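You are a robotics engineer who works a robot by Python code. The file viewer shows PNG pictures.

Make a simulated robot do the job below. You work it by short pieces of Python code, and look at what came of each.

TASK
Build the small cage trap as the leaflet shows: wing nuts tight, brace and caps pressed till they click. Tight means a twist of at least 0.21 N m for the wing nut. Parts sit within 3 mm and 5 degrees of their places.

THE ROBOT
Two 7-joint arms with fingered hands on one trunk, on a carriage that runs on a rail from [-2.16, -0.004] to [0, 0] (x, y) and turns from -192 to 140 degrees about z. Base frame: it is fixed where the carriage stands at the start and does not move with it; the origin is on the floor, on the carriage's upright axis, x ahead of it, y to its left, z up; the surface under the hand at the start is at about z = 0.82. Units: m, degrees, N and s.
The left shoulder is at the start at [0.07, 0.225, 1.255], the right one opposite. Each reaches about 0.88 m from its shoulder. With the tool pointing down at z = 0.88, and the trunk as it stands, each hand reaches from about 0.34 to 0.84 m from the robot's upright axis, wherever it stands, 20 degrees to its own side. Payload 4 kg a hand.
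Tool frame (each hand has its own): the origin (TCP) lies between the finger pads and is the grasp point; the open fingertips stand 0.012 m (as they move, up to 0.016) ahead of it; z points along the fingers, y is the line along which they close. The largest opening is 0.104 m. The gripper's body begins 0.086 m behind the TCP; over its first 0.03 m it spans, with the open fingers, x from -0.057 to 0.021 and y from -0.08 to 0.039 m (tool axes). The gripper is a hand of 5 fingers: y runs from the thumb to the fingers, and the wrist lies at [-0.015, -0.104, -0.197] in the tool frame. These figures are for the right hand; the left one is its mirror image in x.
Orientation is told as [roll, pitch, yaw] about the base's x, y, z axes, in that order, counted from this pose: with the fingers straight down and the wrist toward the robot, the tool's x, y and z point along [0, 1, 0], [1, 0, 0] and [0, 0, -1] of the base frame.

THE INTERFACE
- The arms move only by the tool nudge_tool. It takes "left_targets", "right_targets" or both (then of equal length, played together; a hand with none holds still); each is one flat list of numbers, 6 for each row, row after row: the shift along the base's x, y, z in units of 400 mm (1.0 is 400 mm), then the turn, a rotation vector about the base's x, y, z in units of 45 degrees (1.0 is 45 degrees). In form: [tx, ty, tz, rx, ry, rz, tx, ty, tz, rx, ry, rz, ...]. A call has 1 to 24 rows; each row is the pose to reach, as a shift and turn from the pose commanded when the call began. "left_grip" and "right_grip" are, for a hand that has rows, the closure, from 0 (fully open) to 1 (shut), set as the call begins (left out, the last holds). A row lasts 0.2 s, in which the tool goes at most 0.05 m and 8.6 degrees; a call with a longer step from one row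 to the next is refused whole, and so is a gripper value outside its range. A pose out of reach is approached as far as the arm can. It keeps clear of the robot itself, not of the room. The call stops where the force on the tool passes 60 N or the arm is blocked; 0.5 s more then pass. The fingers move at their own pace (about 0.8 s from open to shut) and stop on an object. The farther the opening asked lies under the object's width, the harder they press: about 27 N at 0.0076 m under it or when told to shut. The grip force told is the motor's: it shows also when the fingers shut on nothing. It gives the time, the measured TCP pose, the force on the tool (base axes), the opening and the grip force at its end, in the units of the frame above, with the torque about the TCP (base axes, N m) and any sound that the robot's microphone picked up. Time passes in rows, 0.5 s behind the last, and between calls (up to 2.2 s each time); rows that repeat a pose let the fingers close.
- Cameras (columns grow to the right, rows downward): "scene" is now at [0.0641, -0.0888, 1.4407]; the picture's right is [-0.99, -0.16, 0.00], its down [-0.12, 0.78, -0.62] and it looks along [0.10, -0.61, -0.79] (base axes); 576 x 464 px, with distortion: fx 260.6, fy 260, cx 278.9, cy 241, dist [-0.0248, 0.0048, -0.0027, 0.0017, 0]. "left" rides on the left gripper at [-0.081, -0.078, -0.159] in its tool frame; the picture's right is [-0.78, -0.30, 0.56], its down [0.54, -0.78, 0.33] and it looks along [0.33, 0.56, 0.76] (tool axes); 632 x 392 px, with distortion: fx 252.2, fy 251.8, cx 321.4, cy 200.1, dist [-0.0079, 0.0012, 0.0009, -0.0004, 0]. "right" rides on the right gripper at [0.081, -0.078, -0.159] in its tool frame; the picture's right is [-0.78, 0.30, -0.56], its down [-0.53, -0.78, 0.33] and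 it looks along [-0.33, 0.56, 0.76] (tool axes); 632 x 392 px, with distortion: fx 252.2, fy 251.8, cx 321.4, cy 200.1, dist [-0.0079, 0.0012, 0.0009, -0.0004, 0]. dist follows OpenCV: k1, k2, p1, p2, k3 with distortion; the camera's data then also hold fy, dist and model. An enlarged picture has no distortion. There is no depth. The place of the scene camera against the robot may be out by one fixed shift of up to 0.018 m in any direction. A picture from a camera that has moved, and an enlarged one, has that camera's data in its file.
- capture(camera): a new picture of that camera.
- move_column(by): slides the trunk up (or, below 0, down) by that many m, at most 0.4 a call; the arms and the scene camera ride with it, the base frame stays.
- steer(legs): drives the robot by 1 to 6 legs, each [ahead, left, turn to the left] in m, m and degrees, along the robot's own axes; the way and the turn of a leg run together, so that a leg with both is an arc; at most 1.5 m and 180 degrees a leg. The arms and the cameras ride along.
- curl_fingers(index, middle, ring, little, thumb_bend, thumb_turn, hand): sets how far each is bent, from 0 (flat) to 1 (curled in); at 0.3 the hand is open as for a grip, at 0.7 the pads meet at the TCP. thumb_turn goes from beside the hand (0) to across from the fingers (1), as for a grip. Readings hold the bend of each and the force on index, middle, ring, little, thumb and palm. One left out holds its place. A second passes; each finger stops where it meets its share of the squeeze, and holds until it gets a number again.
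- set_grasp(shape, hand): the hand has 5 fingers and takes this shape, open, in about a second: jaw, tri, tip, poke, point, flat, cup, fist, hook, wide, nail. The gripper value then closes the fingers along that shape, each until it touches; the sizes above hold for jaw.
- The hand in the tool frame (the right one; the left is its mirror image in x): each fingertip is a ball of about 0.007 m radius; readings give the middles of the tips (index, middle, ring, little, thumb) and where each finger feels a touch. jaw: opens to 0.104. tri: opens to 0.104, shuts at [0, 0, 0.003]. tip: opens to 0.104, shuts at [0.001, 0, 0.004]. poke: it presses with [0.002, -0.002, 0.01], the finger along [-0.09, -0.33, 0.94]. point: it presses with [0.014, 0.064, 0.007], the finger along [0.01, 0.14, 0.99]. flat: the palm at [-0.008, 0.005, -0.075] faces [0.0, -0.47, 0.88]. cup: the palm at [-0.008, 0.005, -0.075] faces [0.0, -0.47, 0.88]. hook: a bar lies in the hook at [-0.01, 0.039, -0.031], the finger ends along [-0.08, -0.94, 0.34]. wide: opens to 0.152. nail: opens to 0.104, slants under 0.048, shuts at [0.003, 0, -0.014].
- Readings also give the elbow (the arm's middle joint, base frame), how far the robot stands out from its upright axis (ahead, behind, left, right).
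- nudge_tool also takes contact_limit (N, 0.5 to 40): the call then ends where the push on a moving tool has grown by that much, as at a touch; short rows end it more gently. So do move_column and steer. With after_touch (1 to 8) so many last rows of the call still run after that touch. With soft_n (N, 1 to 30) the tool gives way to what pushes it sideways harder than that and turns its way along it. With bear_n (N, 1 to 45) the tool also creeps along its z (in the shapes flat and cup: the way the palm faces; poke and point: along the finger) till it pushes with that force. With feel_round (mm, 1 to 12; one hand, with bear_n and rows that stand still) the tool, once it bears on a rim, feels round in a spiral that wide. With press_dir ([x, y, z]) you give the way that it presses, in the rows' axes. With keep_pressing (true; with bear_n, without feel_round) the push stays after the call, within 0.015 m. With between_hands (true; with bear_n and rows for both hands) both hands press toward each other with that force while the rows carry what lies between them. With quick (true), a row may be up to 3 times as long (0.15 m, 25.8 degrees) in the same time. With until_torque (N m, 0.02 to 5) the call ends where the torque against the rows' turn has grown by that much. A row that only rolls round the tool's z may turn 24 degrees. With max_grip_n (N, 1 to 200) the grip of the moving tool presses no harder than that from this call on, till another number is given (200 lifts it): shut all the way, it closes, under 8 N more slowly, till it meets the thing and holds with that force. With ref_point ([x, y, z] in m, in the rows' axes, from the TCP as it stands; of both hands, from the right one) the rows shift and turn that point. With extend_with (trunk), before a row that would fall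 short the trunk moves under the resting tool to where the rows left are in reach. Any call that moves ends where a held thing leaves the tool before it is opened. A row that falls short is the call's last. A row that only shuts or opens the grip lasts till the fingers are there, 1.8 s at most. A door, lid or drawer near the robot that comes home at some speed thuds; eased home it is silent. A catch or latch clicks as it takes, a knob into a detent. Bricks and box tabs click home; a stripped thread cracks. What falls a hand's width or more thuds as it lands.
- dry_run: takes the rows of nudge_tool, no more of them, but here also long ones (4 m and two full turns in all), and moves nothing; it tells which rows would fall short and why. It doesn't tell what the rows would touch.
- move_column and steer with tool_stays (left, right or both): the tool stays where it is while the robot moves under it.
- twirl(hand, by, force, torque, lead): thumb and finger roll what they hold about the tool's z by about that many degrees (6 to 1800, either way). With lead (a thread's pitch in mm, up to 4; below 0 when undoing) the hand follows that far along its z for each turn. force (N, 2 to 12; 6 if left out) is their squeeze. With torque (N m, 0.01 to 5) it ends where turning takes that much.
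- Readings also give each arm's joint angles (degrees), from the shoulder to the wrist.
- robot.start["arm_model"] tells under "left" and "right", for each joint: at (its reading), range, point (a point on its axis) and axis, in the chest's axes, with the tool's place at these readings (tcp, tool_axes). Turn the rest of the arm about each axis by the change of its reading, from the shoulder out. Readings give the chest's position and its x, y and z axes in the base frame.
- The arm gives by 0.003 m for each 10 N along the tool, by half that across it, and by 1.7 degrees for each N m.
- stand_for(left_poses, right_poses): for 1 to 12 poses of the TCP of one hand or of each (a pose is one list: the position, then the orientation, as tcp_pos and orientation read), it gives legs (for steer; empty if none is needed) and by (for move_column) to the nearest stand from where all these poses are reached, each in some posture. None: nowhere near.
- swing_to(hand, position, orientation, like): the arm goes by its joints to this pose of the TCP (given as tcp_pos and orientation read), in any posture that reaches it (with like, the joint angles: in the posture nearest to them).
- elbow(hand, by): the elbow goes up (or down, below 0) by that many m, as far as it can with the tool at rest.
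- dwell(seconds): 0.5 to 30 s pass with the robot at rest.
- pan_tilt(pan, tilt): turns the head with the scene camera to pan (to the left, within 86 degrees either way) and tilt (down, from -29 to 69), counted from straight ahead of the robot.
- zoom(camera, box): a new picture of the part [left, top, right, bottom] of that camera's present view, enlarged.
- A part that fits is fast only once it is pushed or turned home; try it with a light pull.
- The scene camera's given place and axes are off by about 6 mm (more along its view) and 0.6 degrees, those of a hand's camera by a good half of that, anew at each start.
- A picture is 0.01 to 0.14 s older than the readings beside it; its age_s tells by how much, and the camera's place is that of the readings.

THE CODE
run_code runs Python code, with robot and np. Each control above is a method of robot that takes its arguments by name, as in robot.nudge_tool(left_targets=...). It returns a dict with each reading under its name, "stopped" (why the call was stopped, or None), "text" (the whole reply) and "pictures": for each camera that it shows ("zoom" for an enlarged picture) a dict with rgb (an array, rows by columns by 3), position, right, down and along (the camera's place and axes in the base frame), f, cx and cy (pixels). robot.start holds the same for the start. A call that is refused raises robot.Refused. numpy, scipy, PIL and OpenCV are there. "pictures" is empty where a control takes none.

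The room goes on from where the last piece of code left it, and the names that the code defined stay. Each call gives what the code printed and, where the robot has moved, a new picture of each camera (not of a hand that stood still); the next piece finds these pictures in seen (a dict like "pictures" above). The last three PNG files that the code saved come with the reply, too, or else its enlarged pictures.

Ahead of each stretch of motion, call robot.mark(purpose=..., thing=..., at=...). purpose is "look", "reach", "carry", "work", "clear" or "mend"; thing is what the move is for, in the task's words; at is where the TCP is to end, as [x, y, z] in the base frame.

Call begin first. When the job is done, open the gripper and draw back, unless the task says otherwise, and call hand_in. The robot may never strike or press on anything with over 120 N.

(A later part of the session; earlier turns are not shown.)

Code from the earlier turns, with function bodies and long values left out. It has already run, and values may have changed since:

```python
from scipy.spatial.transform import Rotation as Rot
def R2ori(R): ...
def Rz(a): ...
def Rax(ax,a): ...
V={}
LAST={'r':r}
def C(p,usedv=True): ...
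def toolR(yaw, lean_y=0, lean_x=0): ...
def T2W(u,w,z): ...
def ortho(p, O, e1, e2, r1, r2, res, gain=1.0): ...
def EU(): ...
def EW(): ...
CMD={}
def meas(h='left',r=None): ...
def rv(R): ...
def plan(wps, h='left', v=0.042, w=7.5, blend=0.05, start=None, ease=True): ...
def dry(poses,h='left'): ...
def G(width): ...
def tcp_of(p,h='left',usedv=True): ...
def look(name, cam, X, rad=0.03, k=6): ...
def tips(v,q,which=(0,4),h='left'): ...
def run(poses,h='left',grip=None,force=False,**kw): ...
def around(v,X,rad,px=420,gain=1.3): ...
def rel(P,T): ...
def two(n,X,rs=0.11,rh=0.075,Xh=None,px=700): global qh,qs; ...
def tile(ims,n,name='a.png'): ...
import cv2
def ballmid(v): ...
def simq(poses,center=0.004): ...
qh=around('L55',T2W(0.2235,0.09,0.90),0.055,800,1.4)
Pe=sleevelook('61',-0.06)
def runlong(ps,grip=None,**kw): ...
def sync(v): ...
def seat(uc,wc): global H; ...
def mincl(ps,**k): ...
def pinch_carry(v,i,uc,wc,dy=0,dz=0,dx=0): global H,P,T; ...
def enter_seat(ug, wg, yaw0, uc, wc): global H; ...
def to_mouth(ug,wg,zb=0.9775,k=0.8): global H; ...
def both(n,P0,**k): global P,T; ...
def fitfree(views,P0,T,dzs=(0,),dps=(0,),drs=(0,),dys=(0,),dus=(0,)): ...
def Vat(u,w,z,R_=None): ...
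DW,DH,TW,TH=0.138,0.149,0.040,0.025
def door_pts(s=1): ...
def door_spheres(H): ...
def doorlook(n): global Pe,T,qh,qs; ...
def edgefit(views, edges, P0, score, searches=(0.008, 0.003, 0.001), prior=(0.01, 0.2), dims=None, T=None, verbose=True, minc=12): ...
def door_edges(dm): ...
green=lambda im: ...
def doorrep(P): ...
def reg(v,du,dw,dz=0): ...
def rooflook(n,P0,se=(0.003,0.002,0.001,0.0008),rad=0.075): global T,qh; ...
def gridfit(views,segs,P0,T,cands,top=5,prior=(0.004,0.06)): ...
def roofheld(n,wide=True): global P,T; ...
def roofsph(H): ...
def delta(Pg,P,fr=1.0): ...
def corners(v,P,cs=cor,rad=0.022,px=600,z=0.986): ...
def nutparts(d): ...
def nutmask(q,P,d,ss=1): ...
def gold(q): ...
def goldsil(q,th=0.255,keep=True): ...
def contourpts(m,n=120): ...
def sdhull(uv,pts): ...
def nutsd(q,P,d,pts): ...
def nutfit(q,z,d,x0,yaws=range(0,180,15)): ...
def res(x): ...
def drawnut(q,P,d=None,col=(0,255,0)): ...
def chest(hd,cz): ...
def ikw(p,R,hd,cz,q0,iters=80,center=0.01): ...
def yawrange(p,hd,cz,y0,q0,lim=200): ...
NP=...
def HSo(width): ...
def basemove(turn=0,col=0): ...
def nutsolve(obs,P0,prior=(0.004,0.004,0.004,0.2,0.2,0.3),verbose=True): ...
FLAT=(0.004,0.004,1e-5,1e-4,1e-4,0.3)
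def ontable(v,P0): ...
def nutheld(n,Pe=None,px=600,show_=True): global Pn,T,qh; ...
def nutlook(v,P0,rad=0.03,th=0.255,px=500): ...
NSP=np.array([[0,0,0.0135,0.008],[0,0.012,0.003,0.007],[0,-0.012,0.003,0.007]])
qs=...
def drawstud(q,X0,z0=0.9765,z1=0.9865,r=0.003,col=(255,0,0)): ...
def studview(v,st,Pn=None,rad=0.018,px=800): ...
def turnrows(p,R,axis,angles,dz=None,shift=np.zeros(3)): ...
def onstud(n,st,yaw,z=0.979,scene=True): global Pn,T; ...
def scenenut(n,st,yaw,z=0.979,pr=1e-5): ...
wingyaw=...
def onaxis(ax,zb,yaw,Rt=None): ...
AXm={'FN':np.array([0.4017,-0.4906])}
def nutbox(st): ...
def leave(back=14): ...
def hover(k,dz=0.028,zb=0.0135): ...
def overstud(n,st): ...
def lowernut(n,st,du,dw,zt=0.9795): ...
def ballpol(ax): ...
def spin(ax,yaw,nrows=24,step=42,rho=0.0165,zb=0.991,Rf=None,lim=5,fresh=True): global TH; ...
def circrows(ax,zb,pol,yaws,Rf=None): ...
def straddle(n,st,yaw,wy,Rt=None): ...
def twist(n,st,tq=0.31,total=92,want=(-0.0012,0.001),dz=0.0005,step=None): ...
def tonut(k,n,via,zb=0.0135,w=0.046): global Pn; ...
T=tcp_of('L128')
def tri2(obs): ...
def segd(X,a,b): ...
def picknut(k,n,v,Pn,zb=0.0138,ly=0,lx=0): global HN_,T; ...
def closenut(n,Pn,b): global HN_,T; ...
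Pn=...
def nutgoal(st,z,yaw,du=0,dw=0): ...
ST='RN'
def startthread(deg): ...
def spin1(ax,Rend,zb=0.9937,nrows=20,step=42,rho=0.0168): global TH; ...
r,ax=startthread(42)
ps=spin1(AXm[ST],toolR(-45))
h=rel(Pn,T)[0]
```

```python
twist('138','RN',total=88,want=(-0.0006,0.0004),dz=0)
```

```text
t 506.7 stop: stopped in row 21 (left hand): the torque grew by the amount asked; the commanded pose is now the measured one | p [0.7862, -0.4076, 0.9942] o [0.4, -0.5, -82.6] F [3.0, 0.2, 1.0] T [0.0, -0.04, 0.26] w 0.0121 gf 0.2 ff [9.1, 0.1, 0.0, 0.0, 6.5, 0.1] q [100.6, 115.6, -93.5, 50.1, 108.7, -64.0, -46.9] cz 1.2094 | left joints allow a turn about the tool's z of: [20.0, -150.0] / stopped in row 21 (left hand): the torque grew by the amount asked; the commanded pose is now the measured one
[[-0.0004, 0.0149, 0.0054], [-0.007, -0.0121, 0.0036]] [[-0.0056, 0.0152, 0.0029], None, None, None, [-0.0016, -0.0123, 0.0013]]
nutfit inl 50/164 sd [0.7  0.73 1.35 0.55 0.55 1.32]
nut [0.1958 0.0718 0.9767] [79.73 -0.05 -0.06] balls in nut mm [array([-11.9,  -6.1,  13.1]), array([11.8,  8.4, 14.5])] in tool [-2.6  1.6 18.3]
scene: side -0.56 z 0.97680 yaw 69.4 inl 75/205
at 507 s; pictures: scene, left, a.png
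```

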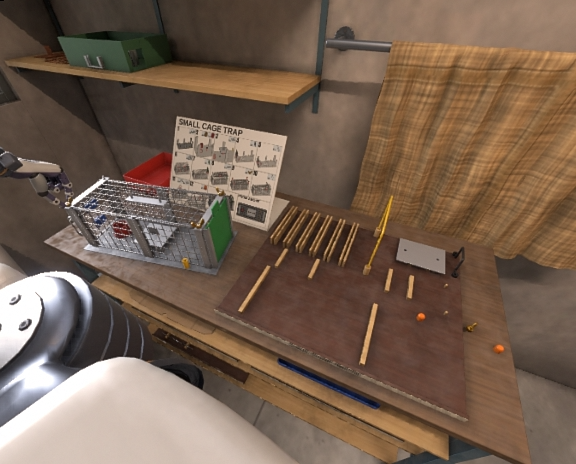

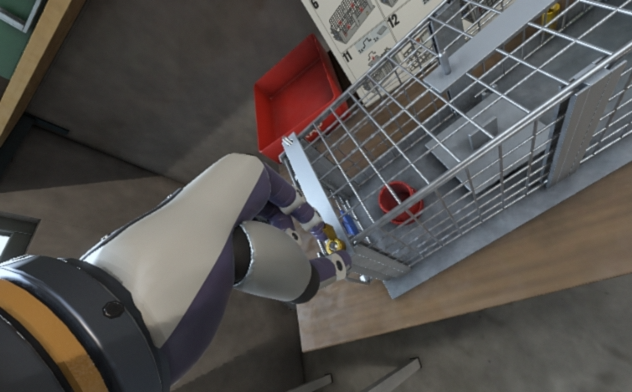

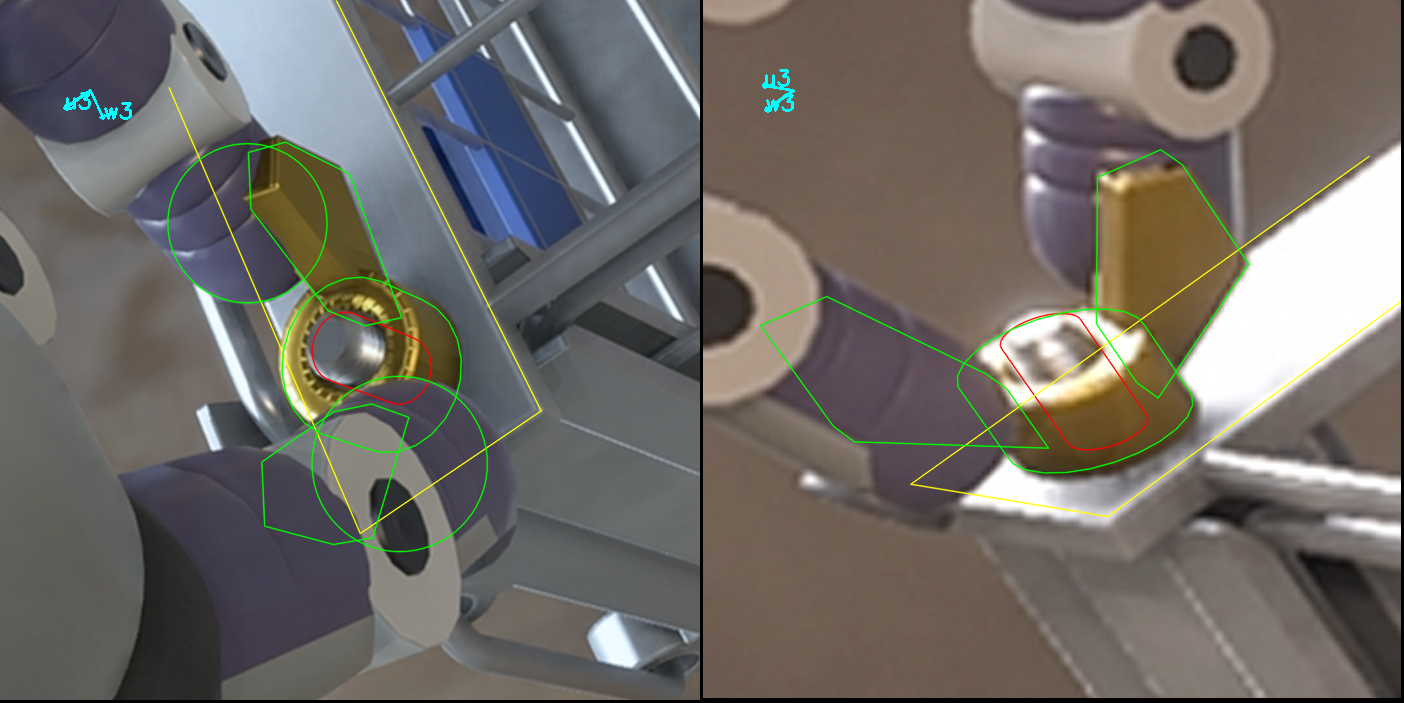

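```python
look('S138n','scene',NP[3][0],0.06,6)
ims=[]
for v in('S138n','L15m','R1'):
    im=ortho(C(v),[0,0,0.828],[1,0,0],[0,-1,0],(-0.31,-0.23),(0.55,0.63),0.00015,1.2)
    for x in(-0.26,-0.25,-0.24):cv2.line(im,(int((x+0.31)/0.00015),0),(int((x+0.31)/0.00015),60),(0,255,0),1)
    ims.append(im)
tile(ims,3,'a.png')
print(nutsolve([nutlook('S138n',(NP[3][0],Rz(49)))],(NP[3][0],Rz(49)),FLAT)[0])
```

```text
nutfit inl 143/210 sd [0.08 0.08 0.01 0.01 0.01 0.34]
[-0.2714 -0.5909  0.82  ]
at 507 s; pictures: a.png
```

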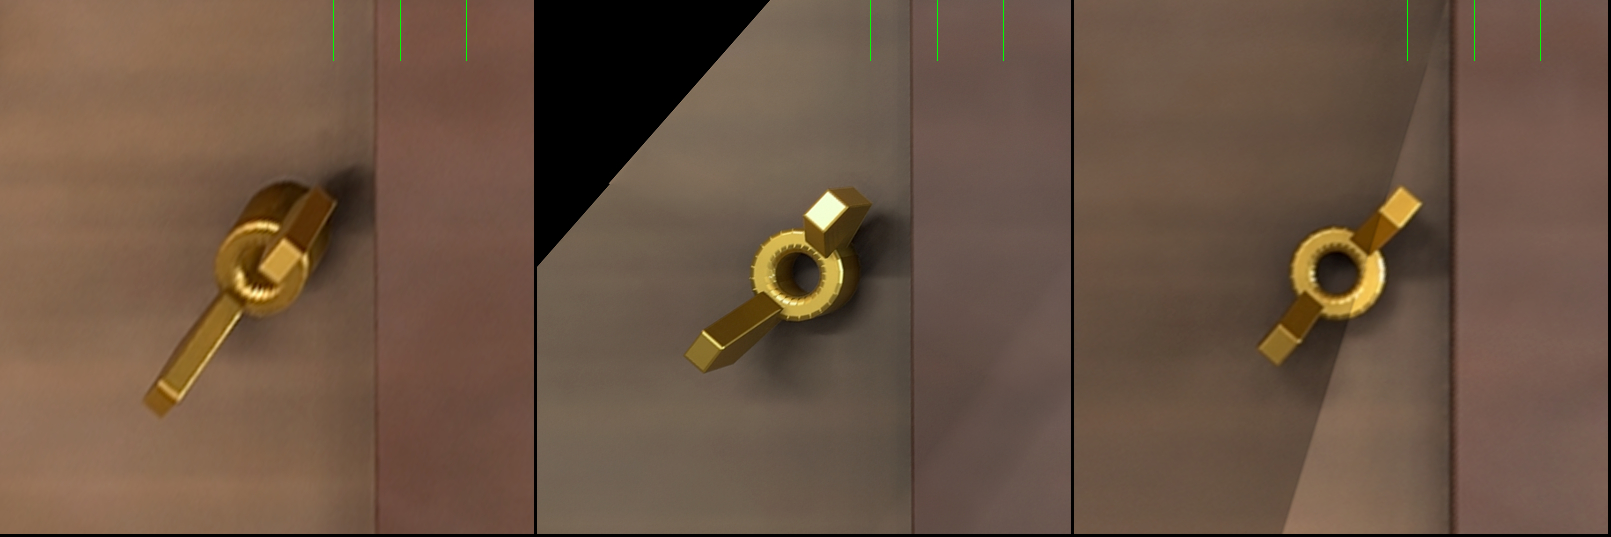

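```python
NP[3]=(np.array([-0.2716,-0.591,0.82]),49.0)
tonut(3,'139',[(np.array([0.42,-0.53,1.05]),toolR(-105)),(np.array([0.05,-0.56,1.04]),toolR(-122)),(np.array([-0.17,-0.565,0.97]),toolR(-130))],zb=0.0155,w=0.041)
```

```text
31 every row is in reach
left fingertips at the last pose, as now bent (base frame): [[-0.282, -0.602, 0.862], [-0.263, -0.593, 0.916], [-0.249, -0.603, 0.923], [-0.24, -0.609, 0.93], [-0.269, -0.576, 0. [ 72.   6. -88.  69.  46. -56.  48.   0.]
clear mm: [(7.1, 'roofp', 'itip', 0), (14.3, 'rearpanel', 'itip', 0), (16.0, 'postRN', 'itip', 0), (25.2, 'side2', 'itip', 0), (28.7, 'tray', 'ttip', 30), (36.7, 'table', 'itip', 30)] | rows 31 ik err 0.0000 q_end [ 72.   6. -88.  69.  46. -56.  48.]
t 512.1 stop: None | p [-0.0891, -0.563, 0.9979] o [-0.2, 0.3, -127.3] F [0.0, 0.1, -0.4] T [-0.01, 0.02, -0.01] w 0.0404 gf 0.1 ff [0.0, 0.1, 0.1, 0.0, 0.0, 0.0] q [82.3, 39.1, -83.2, 109.6, 56.1, -70.3, 54.0] cz 1.2116 | left joints allow a turn about the tool's z of: [200.0, -140.0]
   meas-cmd mm [1.9 0.2 2.8] deg [ 0.36 -0.02 -0.17]
t 514.1 stop: None | p [-0.2719, -0.5937, 0.8644] o [0.1, 0.0, -131.2] F [-0.4, -0.2, -0.2] T [0.02, -0.02, -0.03] w 0.0404 gf 0.2 ff [0.0, 0.1, 0.0, 0.1, 0.0, 0.0] q [73.1, 6.0, -89.5, 67.8, 47.8, -55.3, 48.7] cz 1.2094 | left joints allow a turn about the tool's z of: [70.0, -70.0]
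   meas-cmd mm [-0.3 -2.7 -2.6] deg [-0.07 -0.08 -0.2 ]
nutfit inl 205/217 sd [0.05 0.06 0.01 0.01 0.01 0.26]
nut [-0.2705 -0.5913  0.82  ] 48.8 balls in nut mm [array([-30.9,   0.2,  42.9]), array([26.4,  0.2, 43.5])]
[-0.2718 -0.5929  0.8669] [-0.2729 -0.5927  0.8665]
at 514 s; pictures: scene, left, a.png
```

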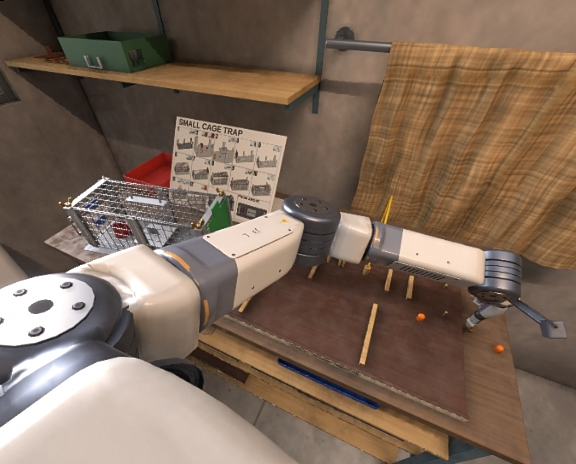

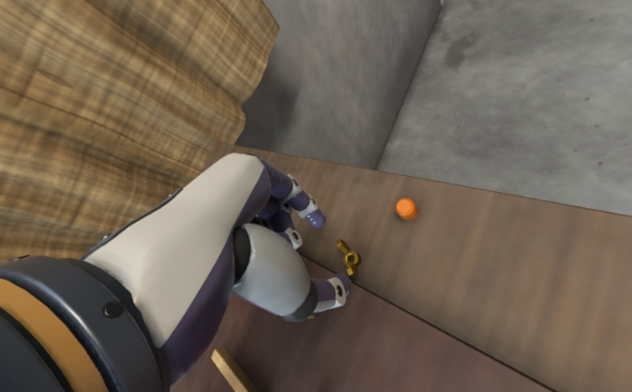

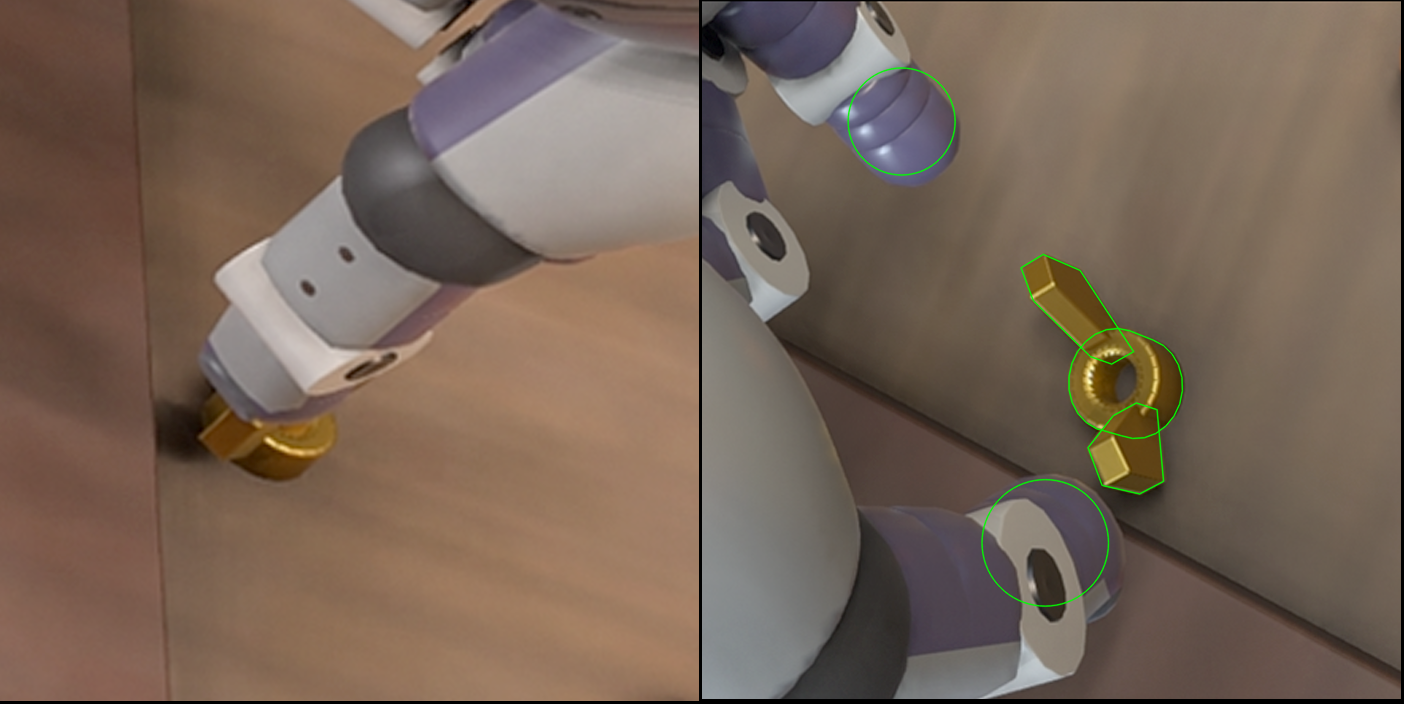

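```python
p,R=CMD['left'];b=Pn[1].T@(ballmid('L139')-Pn[0]);print(b)
tg=p-Pn[1]@np.array([b[0]*0.45,b[1],0])+[0,0,-(b[2]-0.0156)]
run(plan([(tg+[0,0,0.016],R,0.005),(tg,R,0.005)],blend=0.004),contact_limit=2.5)
two('140',Pn[0]+[0,0,0.012],0.04,0.035);Pn=ontable('L140',Pn);b=Pn[1].T@(ballmid('L140')-Pn[0])*1000;print('mid',b,LAST['r']['left_touch'])
tips('L140',qh);tile([qs['rgb'],drawnut(qh,Pn)],2,'a.png')
```

```text
[-0.0022  0.0002  0.0432]
t 515.8 stop: None | p [-0.2717, -0.5916, 0.8407] o [0.2, 0.0, -131.2] F [-0.2, -0.3, 1.8] T [0.06, -0.02, -0.01] w 0.0405 gf 0.1 ff [0.0, 0.0, 0.0, 0.0, 1.9, 0.0] q [70.7, 5.4, -90.1, 65.8, 45.7, -53.1, 49.0] cz 1.2094 | left joints allow a turn about the tool's z of: [70.0, -70.0]
   meas-cmd mm [-0.9 -1.2  1.3] deg [-0.13 -0.15 -0.2 ]
nutfit inl 188/216 sd [0.05 0.07 0.01 0.01 0.01 0.29]
nut [-0.2721 -0.5933  0.82  ] 48.7 balls in nut mm [array([-28.9,   1.5,  18.3]), array([28.4,  1.6, 18.9])]
mid [-0.2307  1.5591 18.6128] [None, None, None, None, [-0.0041, -0.0339, 0.0117]]
at 516 s; pictures: scene, left, a.png
```

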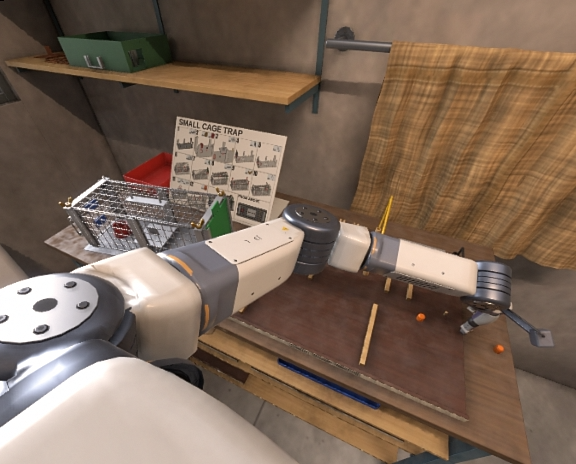

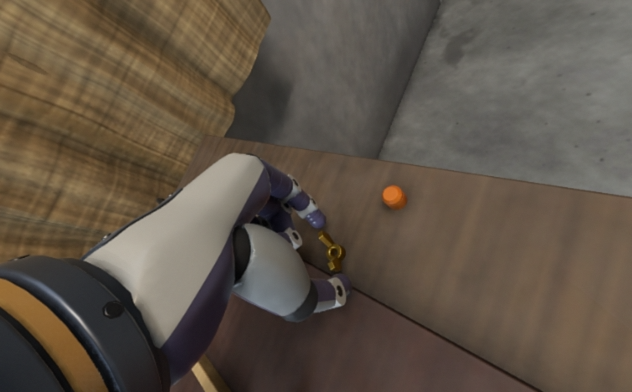

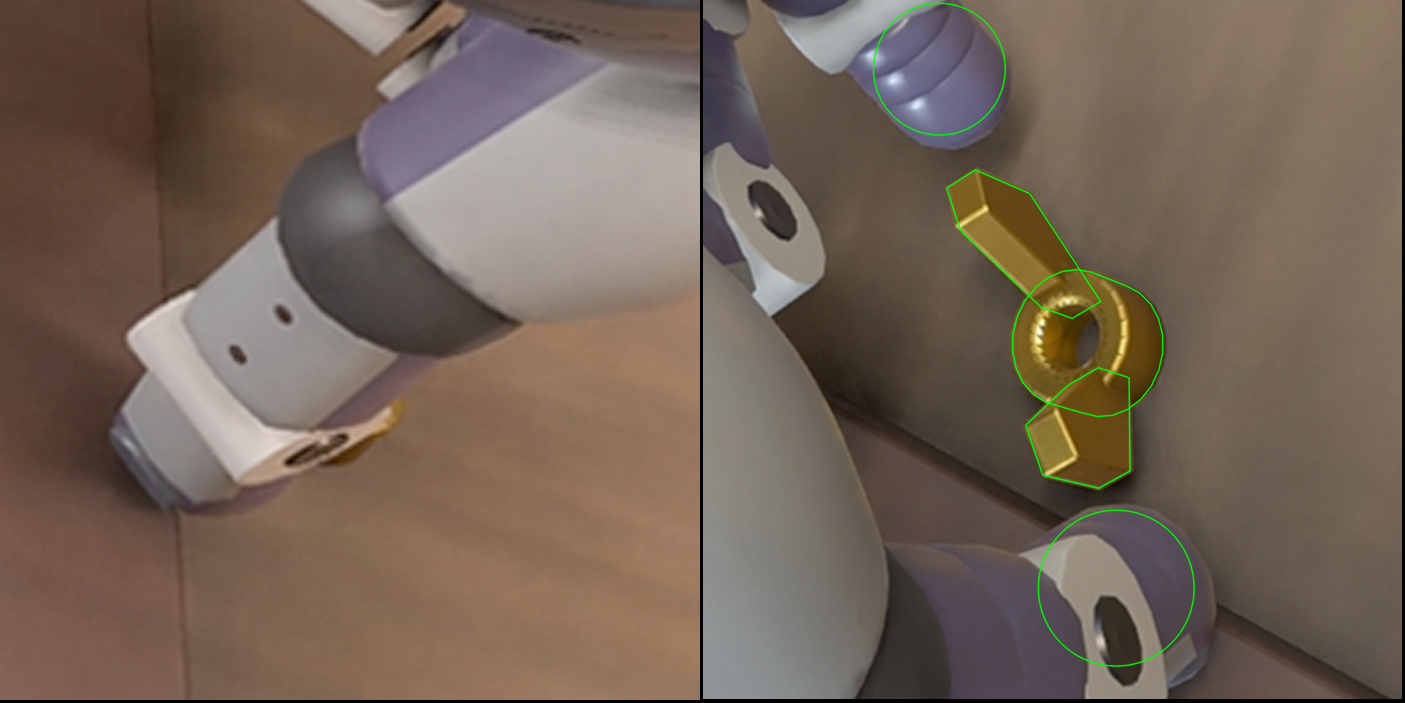

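```python
Pn,ok=closenut('140',Pn,np.array([0,0.7,0]))
```

```text
t 517.5 stop: None | p [-0.271, -0.5913, 0.8413] o [0.1, 0.1, -131.1] F [0.8, 0.7, 2.2] T [0.06, -0.02, 0.02] w 0.0296 gf 7.8 ff [6.7, 0.0, 0.0, 0.0, 9.7, 0.0] q [70.6, 5.6, -90.1, 66.1, 45.7, -53.2, 49.0] cz 1.2094 | left joints allow a turn about the tool's z of: [70.0, -70.0]
   meas-cmd mm [-0.7 -0.5  1.9] deg [ 0.01 -0.14 -0.1 ]
nutfit inl 115/173 sd [0.09 0.08 0.01 0.01 0.01 0.52]
nut [-0.2692 -0.5896  0.82  ] 49.86 balls in nut mm [array([-20.2,   1. ,  18.3]), array([21.4, -0.1, 18.6])]
[ 0.0009 -0.0016  0.021 ] [[0.0003, 0.014, 0.0031], None, None, None, [-0.0008, -0.0206, 0.0047]]
at 518 s; pictures: scene, left, a.png
```

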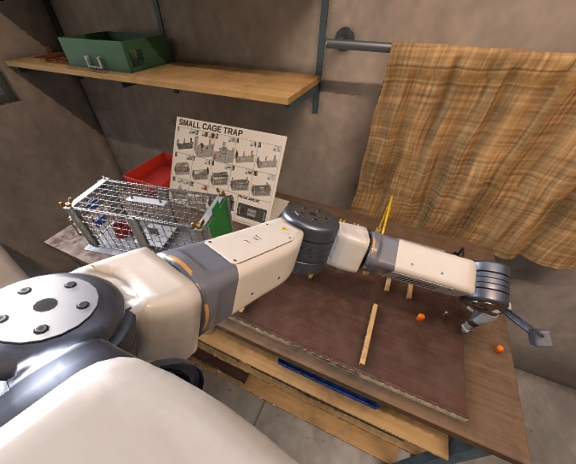

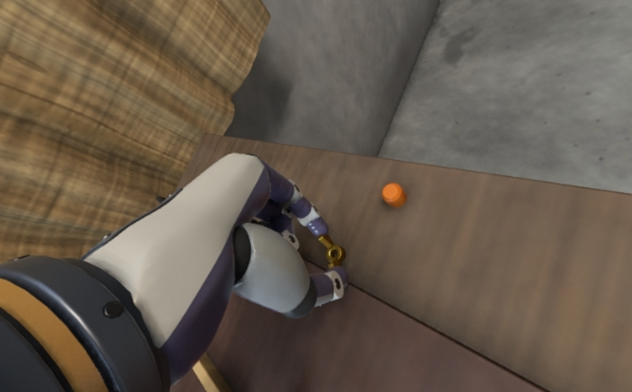

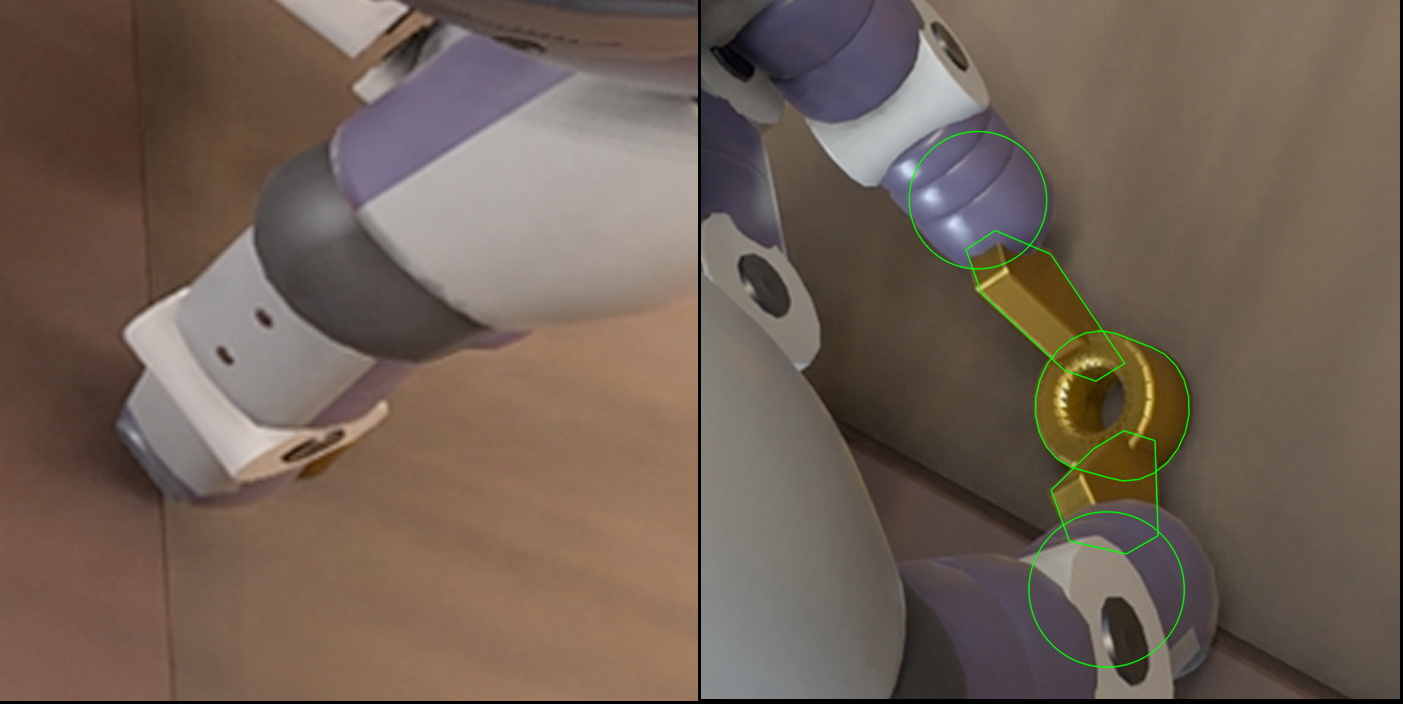

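```python
print(LAST['r']['left_fingertips'][::4],LAST['r']['left_touch'])
for v in('L107','L119g','L130g','L140g'):print(v,V[v]['rd']['left_fingertips'][::4],V[v]['rd']['left_touch'][::4])
ims=[]
for v in('L107','L119g','L140g'):
    t,R=tcp_of(v);ims.append(around(v,t+R@np.array([0,0.016,0.003]),0.016,500,1.5)['rgb'])
tile(ims,3,'a.png')
```

```text
[[0.0002, 0.0186, 0.0027], [0.0006, -0.0231, 0.0025]] [[0.0003, 0.014, 0.0031], None, None, None, [-0.0008, -0.0206, 0.0047]]
L107 [[-0.0003, 0.0212, 0.0039], [-0.0001, -0.0209, 0.0026]] [[-0.0002, 0.0155, 0.0041], [0.0001, -0.0156, 0.0028]]
L119g [[-0.0003, 0.0189, 0.0042], [-0.0001, -0.0233, 0.0029]] [[-0.0003, 0.016, 0.0031], [-0.0001, -0.0166, 0.0031]]
L130g [[-0.0005, 0.0192, 0.0036], [-0.0002, -0.0226, 0.0025]] [[0.0002, 0.0143, 0.0037], [-0.0001, -0.018, 0.0024]]
L140g [[0.0002, 0.0186, 0.0027], [0.0006, -0.0231, 0.0025]] [[0.0003, 0.014, 0.0031], [-0.0008, -0.0206, 0.0047]]
at 518 s; pictures: a.png
```

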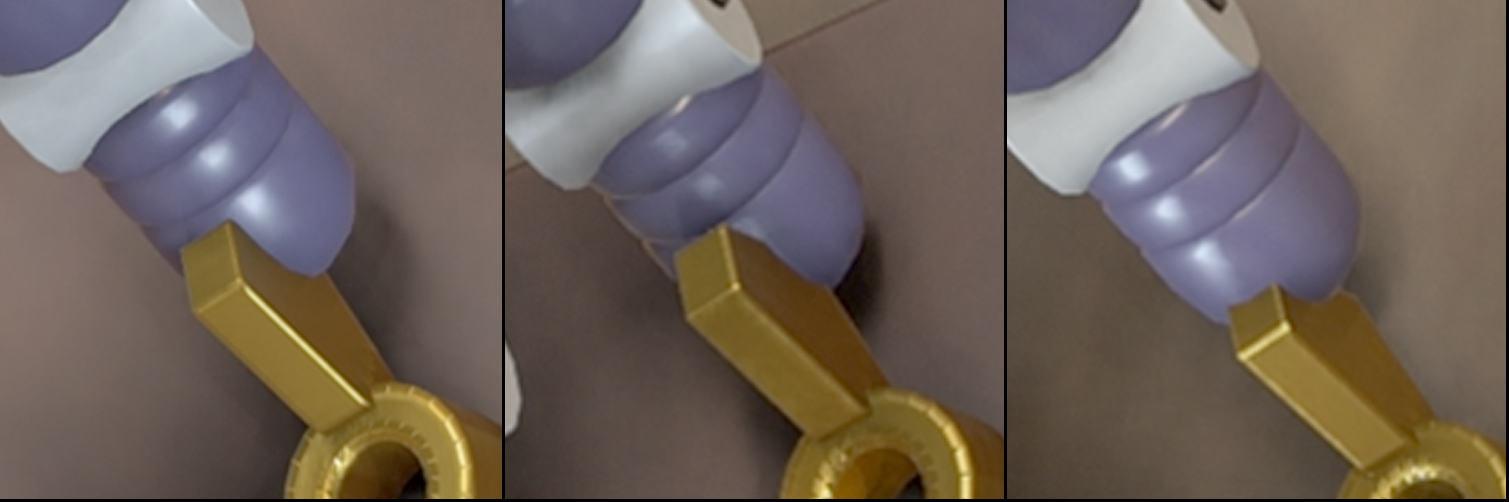

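```python
CMD['left']=meas();p,R=CMD['left']
robot.mark(purpose='mend',thing='wing nut',at=list(map(float,p+[-0.014,0,-0.004])))
run([(p+[-0.001,0,0.003],R),(p+[-0.007,0,0.004],R),(p+[-0.013,0,0.003],R),(p+[-0.014,0,0.0015],R)])
p,R=CMD['left'];print(meas()[0])
tg=p-R[:,1]*0.0013+[0,0,-0.0048]
run([(p,R),((p+tg)/2,R),(tg,R)],grip=G(0.041),contact_limit=6)
Pe=(Pn[0]+[-0.014,0,0],Pn[1]);two('141',Pe[0]+[0,0,0.012],0.04,0.035);Pn=ontable('L141',Pe);b=Pn[1].T@(ballmid('L141')-Pn[0])*1000;print('mid',b,LAST['r']['left_touch'])
tips('L141',qh);tile([qs['rgb'],drawnut(qh,Pn)],2,'a.png')
```

```text
t 518.8 stop: None | p [-0.284, -0.5909, 0.8408] o [0.2, 0.0, -131.1] F [0.0, -0.3, 0.2] T [0.0, 0.02, 0.0] w 0.0294 gf 7.9 ff [7.4, 0.1, 0.1, 0.0, 7.4, 0.1] q [70.6, 3.1, -89.8, 63.1, 45.9, -53.0, 48.2] cz 1.2094 | left joints allow a turn about the tool's z of: [60.0, -60.0]
   meas-cmd mm [ 1.   0.4 -2. ] deg [-0.14 -0.01 -0.  ]
[-0.284  -0.5909  0.8408]
t 520.5 stop: None | p [-0.2834, -0.5906, 0.8358] o [0.2, 0.0, -131.2] F [-0.3, -0.9, 0.1] T [0.01, -0.01, -0.01] w 0.0418 gf 0.0 ff [0.0, 0.0, 0.1, 0.0, 0.0, 0.0] q [70.1, 3.0, -89.9, 62.6, 45.5, -52.5, 48.2] cz 1.2094 | left joints allow a turn about the tool's z of: [60.0, -60.0]
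   meas-cmd mm [ 0.7 -0.3 -2.2] deg [-0.14 -0.01 -0.1 ]
nutfit inl 198/212 sd [0.05 0.06 0.01 0.01 0.01 0.27]
nut [-0.2821 -0.591   0.82  ] 48.6 balls in nut mm [array([-29. ,   0.1,  11.7]), array([26.5,  0.8, 13.7])]
Traceback (most recent call last):
  File "code253", line 7, in <module>
    Pe=(Pn[0]+[-0.014,0,0],Pn[1]);two('141',Pe[0]+[0,0,0.012],0.04,0.035);Pn=ontable('L141',Pe);b=Pn[1].T@(ballmid('L141')-Pn[0])*1000;print('mid',b,LAST['r']['left_touch'])
                                                                                                                                                     ~~~~~~~~~^^^^^^^^^^^^^^
KeyError: 'left_touch'
at 521 s; pictures: scene, left
```

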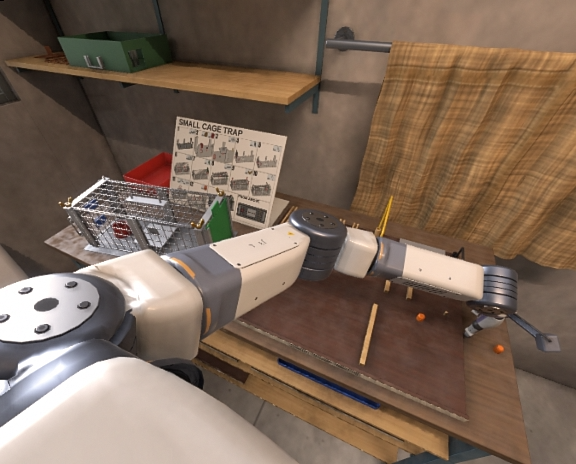

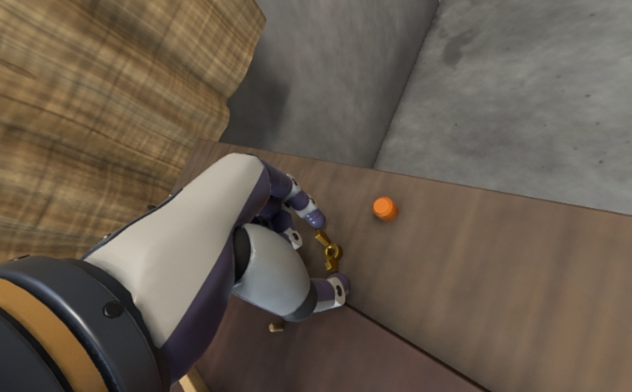

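```python
Pn,ok=closenut('141',Pn,np.array([0,0.3,0]))
sh=np.array(LAST['r']['chest position'])+np.array(LAST['r']['chest axes']).T@np.array([0.07,0.225,0]);print(sh)
X=T2W(0.195,-0.072,0.993);d=X-sh;d[2]=0;d/=np.linalg.norm(d);print(np.degrees(np.arctan2(d[1],d[0])))
def leanR(yaw,lam):return Rax(np.cross([0,0,1],d),-lam)@toolR(yaw)
WR=np.array([0.015,-0.104,-0.197])
for y in(10,0,-10,-30,-50,-60,-70,-80,-90):print(y,[round(float(np.linalg.norm(X+leanR(y,l)@WR-sh)),3) for l in(0,4,8,12)])
```

```text
t 522.4 stop: None | p [-0.2834, -0.5907, 0.8362] o [0.2, 0.0, -131.1] F [0.3, 0.7, 0.9] T [-0.01, -0.03, 0.0] w 0.0266 gf 7.6 ff [7.0, 0.1, 0.1, 0.1, 7.1, 0.0] q [70.1, 3.0, -89.9, 62.6, 45.5, -52.5, 48.2] cz 1.2094 | left joints allow a turn about the tool's z of: [60.0, -60.0]
   meas-cmd mm [ 0.5 -0.2 -1.8] deg [-0.14 -0.01 -0.  ]
nutfit inl 140/180 sd [0.08 0.08 0.01 0.01 0.01 0.44]
nut [-0.2831 -0.5922  0.82  ] 49.18 balls in nut mm [array([-20.3,   0.6,  13.1]), array([21.9,  0.5, 14. ])]
[0.0006 0.0004 0.0166] [[0.0004, 0.017, 0.0041], None, None, None, [-0.0003, -0.0155, 0.003]]
[ 0.1953 -0.1329  1.2094]
-34.08431462547987
10 [0.664, 0.651, 0.638, 0.626]
0 [0.654, 0.64, 0.628, 0.616]
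-10 [0.646, 0.633, 0.62, 0.609]
-30 [0.642, 0.629, 0.616, 0.604]
-50 [0.652, 0.639, 0.626, 0.614]
-60 [0.662, 0.649, 0.636, 0.624]
-70 [0.675, 0.662, 0.649, 0.637]
-80 [0.69, 0.677, 0.664, 0.652]
-90 [0.707, 0.694, 0.681, 0.668]
at 522 s; pictures: scene, left, a.png
```

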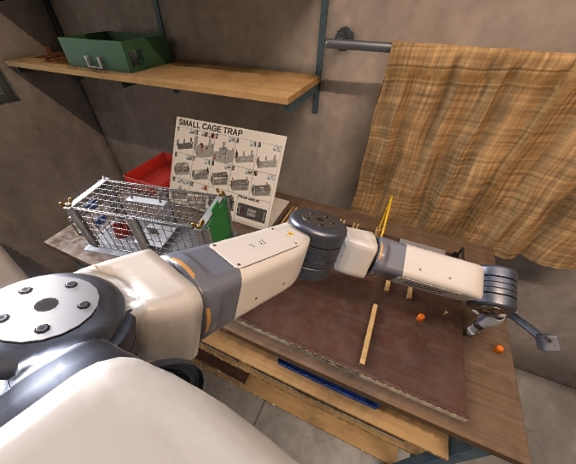

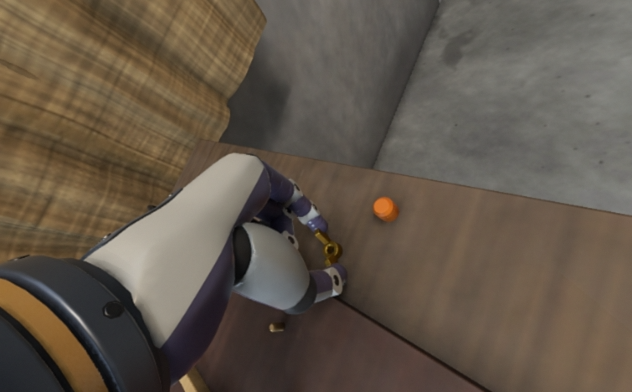

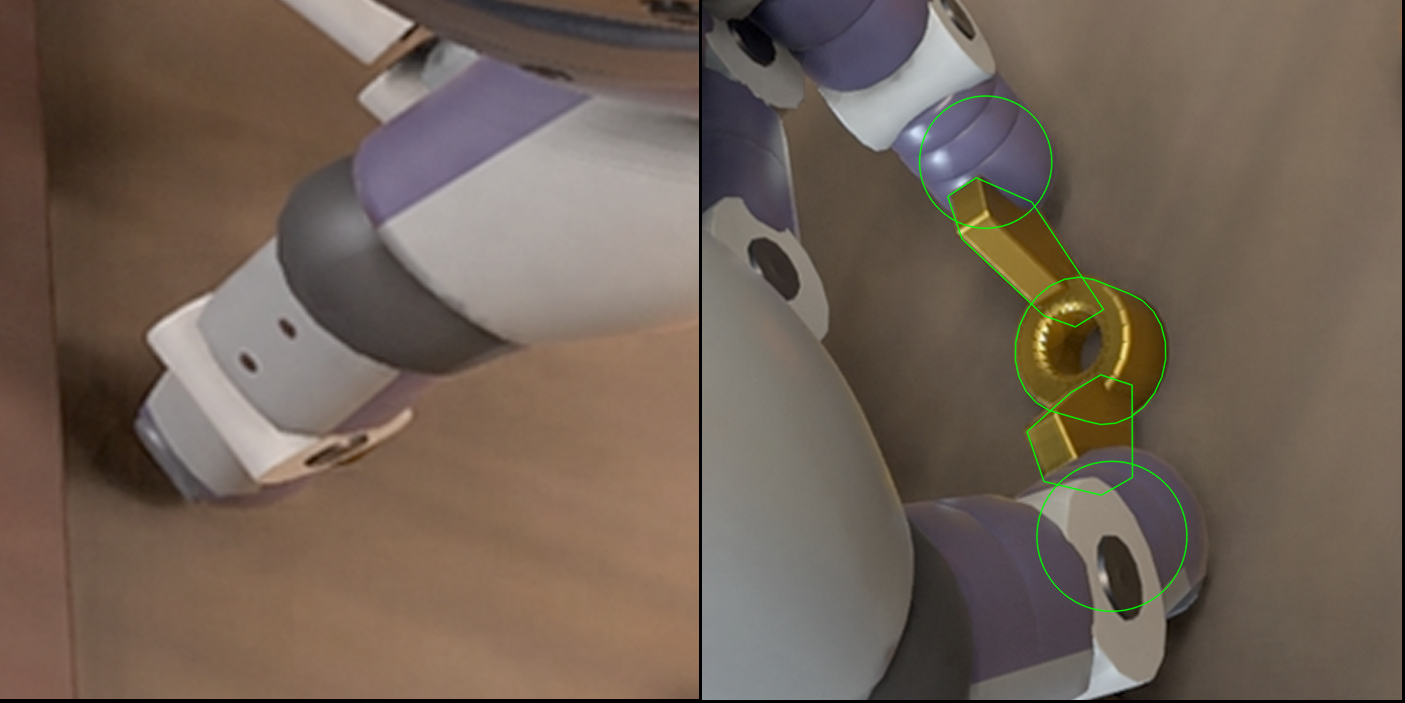

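```python
sync('L141g');p,R=CMD['left'];tg=nutgoal('RF',0.9965,-9);print(R2ori(tg[1]))
ps=plan([(p+[0.003,0.003,0.055],None,0.028),(np.array([-0.15,-0.56,0.99]),toolR(-122)),(np.array([0.05,-0.57,1.05]),toolR(-100)),(np.array([0.45,-0.57,1.055]),toolR(-52)),(tg[0]+[-0.03,0.005,0.032],toolR(-12)),(tg[0],tg[1],0.013)],w=8.3,blend=0.05,v=0.048)
print(len(ps),dry(ps));print(simq(ps)[::4])
if mincl(ps[:-1],extra=NSP,hs=HSo(0.029),top=5,skip=('tray','table'))>3 and dry(ps).startswith('every'):
    robot.mark(purpose='carry',thing='wing nut',at=list(map(float,tg[0])))
    runlong(ps);overstud('142','RF')
```

```text
[ 0.1073  0.1513 -9.373 ]
30 every row is in reach
left fingertips at the last pose, as now bent (base frame): [[0.833, -0.554, 1.009], [0.81, -0.541, 1.069], [0.811, -0.525, 1.076], [0.811, -0.513, 1.081], [0.792, -0.547, 1.01]]
[[ 71.   4. -89.  64.  46. -54.  48.   0.]
 [ 78.  21. -84.  94.  48. -72.  59.   0.]
 [ 83.  46. -79. 117.  54. -85.  69.   0.]
 [ 85.  73. -76. 126.  58. -87.  73.   0.]
 [ 83.  95. -75. 121.  60. -83.  70.   0.]
 [ 80. 104. -76. 101.  60. -78.  66.   0.]
 [ 78.  99. -75.  66.  59. -74.  59.   0.]
 [ 77.  86. -73.  34.  59. -66.  50.   0.]]
clear mm: [(5.3, 'studRF', 'part', 28), (18.3, 'roofp', 'part', 28), (21.3, 'postRF', 'part', 28), (23.4, 'side0', 'part', 28), (28.1, 'rearpanel', 'part', 28)] | rows 29 ik err 0.0000 q_end [ 77.  86. -73.  34.  59. -66.  50.]
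t 527.8 stop: None | p [0.6799, -0.5529, 1.0491] o [-0.4, 0.2, -23.8] F [-0.8, -0.6, -0.1] T [-0.02, 0.03, 0.01] w 0.0262 gf 8.4 ff [6.5, 0.1, 0.0, 0.0, 6.4, 0.0] q [82.9, 101.9, -78.4, 77.4, 58.8, -75.8, 61.5] cz 1.208 | left joints allow a turn about the tool's z of: [100.0, -80.0]
   meas-cmd mm [-2.1  0.8  1. ] deg [-0.28  0.35  0.31]
t 529.4 stop: None | p [0.8112, -0.5497, 1.0128] o [-0.1, 0.4, -9.7] F [-0.1, -0.4, 0.3] T [0.03, -0.01, 0.0] w 0.0262 gf 7.3 ff [6.4, 0.0, 0.1, 0.1, 6.5, 0.0] q [79.5, 86.1, -76.9, 32.8, 60.5, -65.1, 49.7] cz 1.208 | left joints allow a turn about the tool's z of: [50.0, -10.0]
   meas-cmd mm [-1.6  1.9 -0.3] deg [-0.16  0.28 -0.33]
nutfit inl 108/194 sd [0.53 0.35 0.91 1.22 0.79 0.99]
nut [ 0.8133 -0.5469  0.9957] [169.5   -1.36  -3.49] balls in nut mm [array([-20. ,  -0.1,  13.7]), array([22.2,  0.6, 13.8])] in tool [ 1.1  0.5 16.8]
nut trap [ 0.1959 -0.0679  0.9957] stud (0.195, -0.072)
at 529 s; pictures: scene, left, a.png
```

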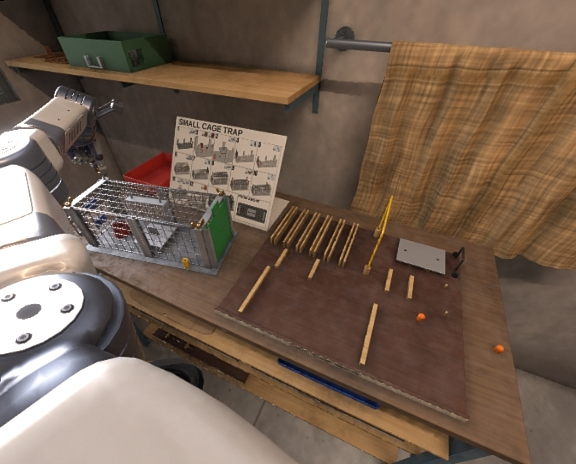

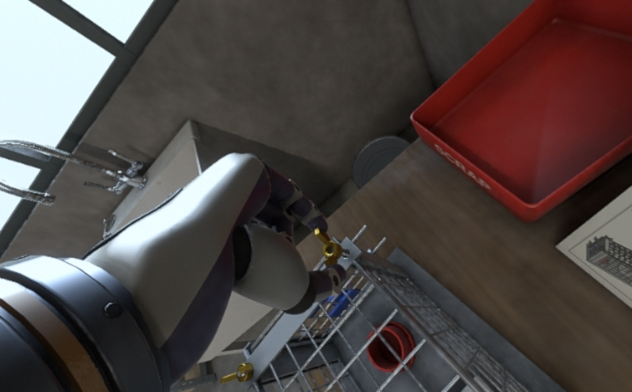

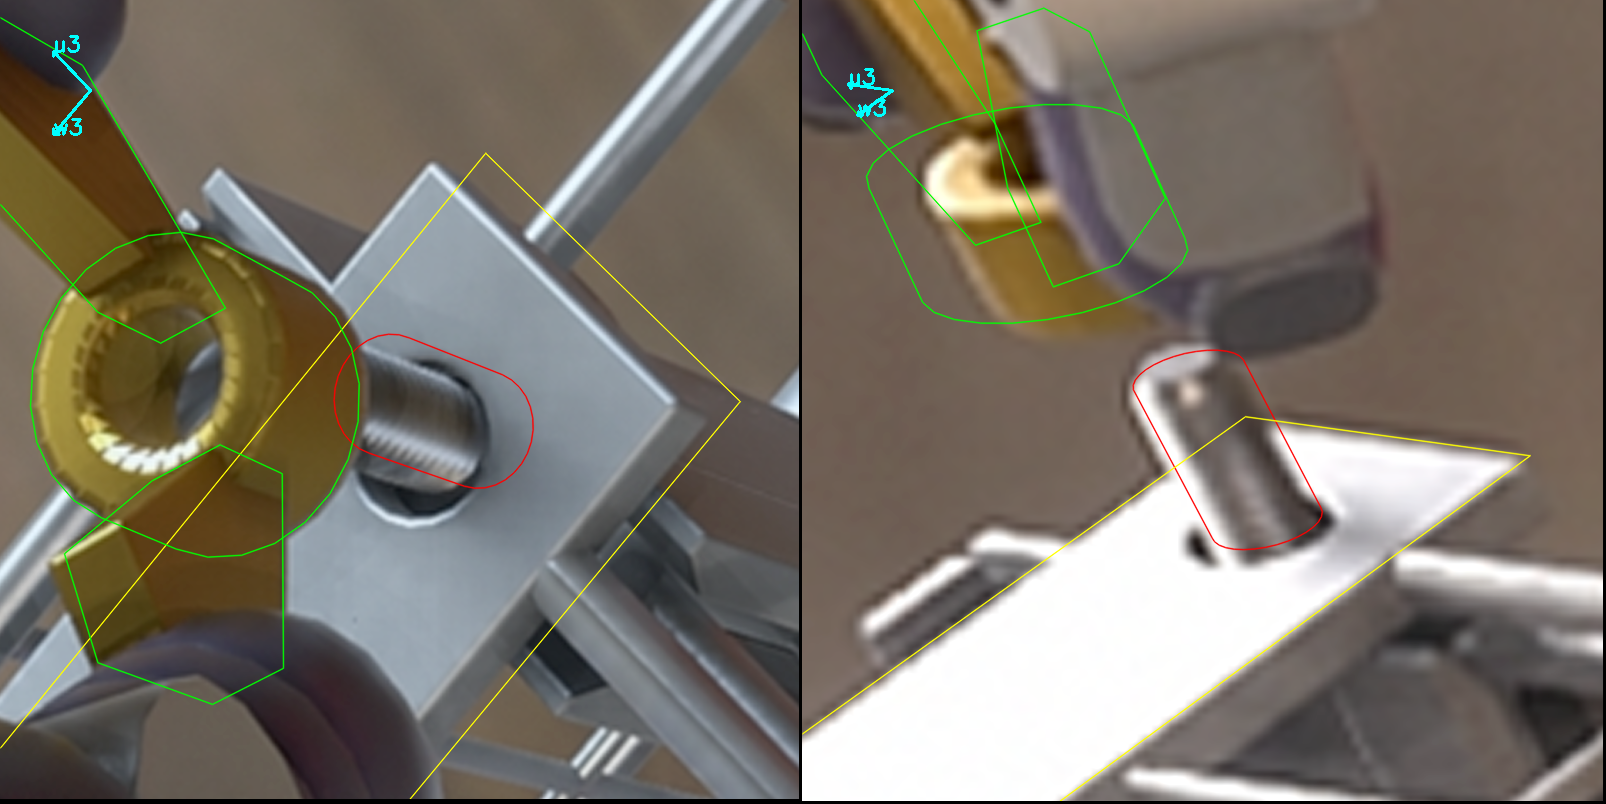

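```python
ST='RF';p,R=CMD['left'];p1=p+0.0006*EU()-0.0017*EW()
run([(p1+[0,0,-0.0015],R),(p1+[0,0,-0.0035],R)]);overstud('143','RF')
```

```text
t 530.1 stop: None | p [0.8132, -0.551, 1.0084] o [-0.2, 0.5, -9.2] F [-0.7, -1.0, -0.3] T [0.0, -0.01, -0.03] w 0.0262 gf 7.8 ff [6.5, 0.1, 0.0, 0.0, 6.5, 0.1] q [79.5, 85.1, -76.8, 30.9, 60.4, -64.8, 49.5] cz 1.208 | left joints allow a turn about the tool's z of: [40.0, -10.0]
   meas-cmd mm [-0.5  2.1 -1.2] deg [-0.25  0.39  0.17]
nutfit inl 142/198 sd [0.49 0.32 0.84 0.64 0.72 0.59]
nut [ 0.8143 -0.5503  0.9917] [170.6   -1.19  -0.47] balls in nut mm [array([-19.9,   0.6,  13.8]), array([22.3,  0.9, 14. ])] in tool [ 1.   0.6 17. ]
nut trap [ 0.1962 -0.0714  0.9917] stud (0.195, -0.072)
at 530 s; pictures: scene, a.png
```

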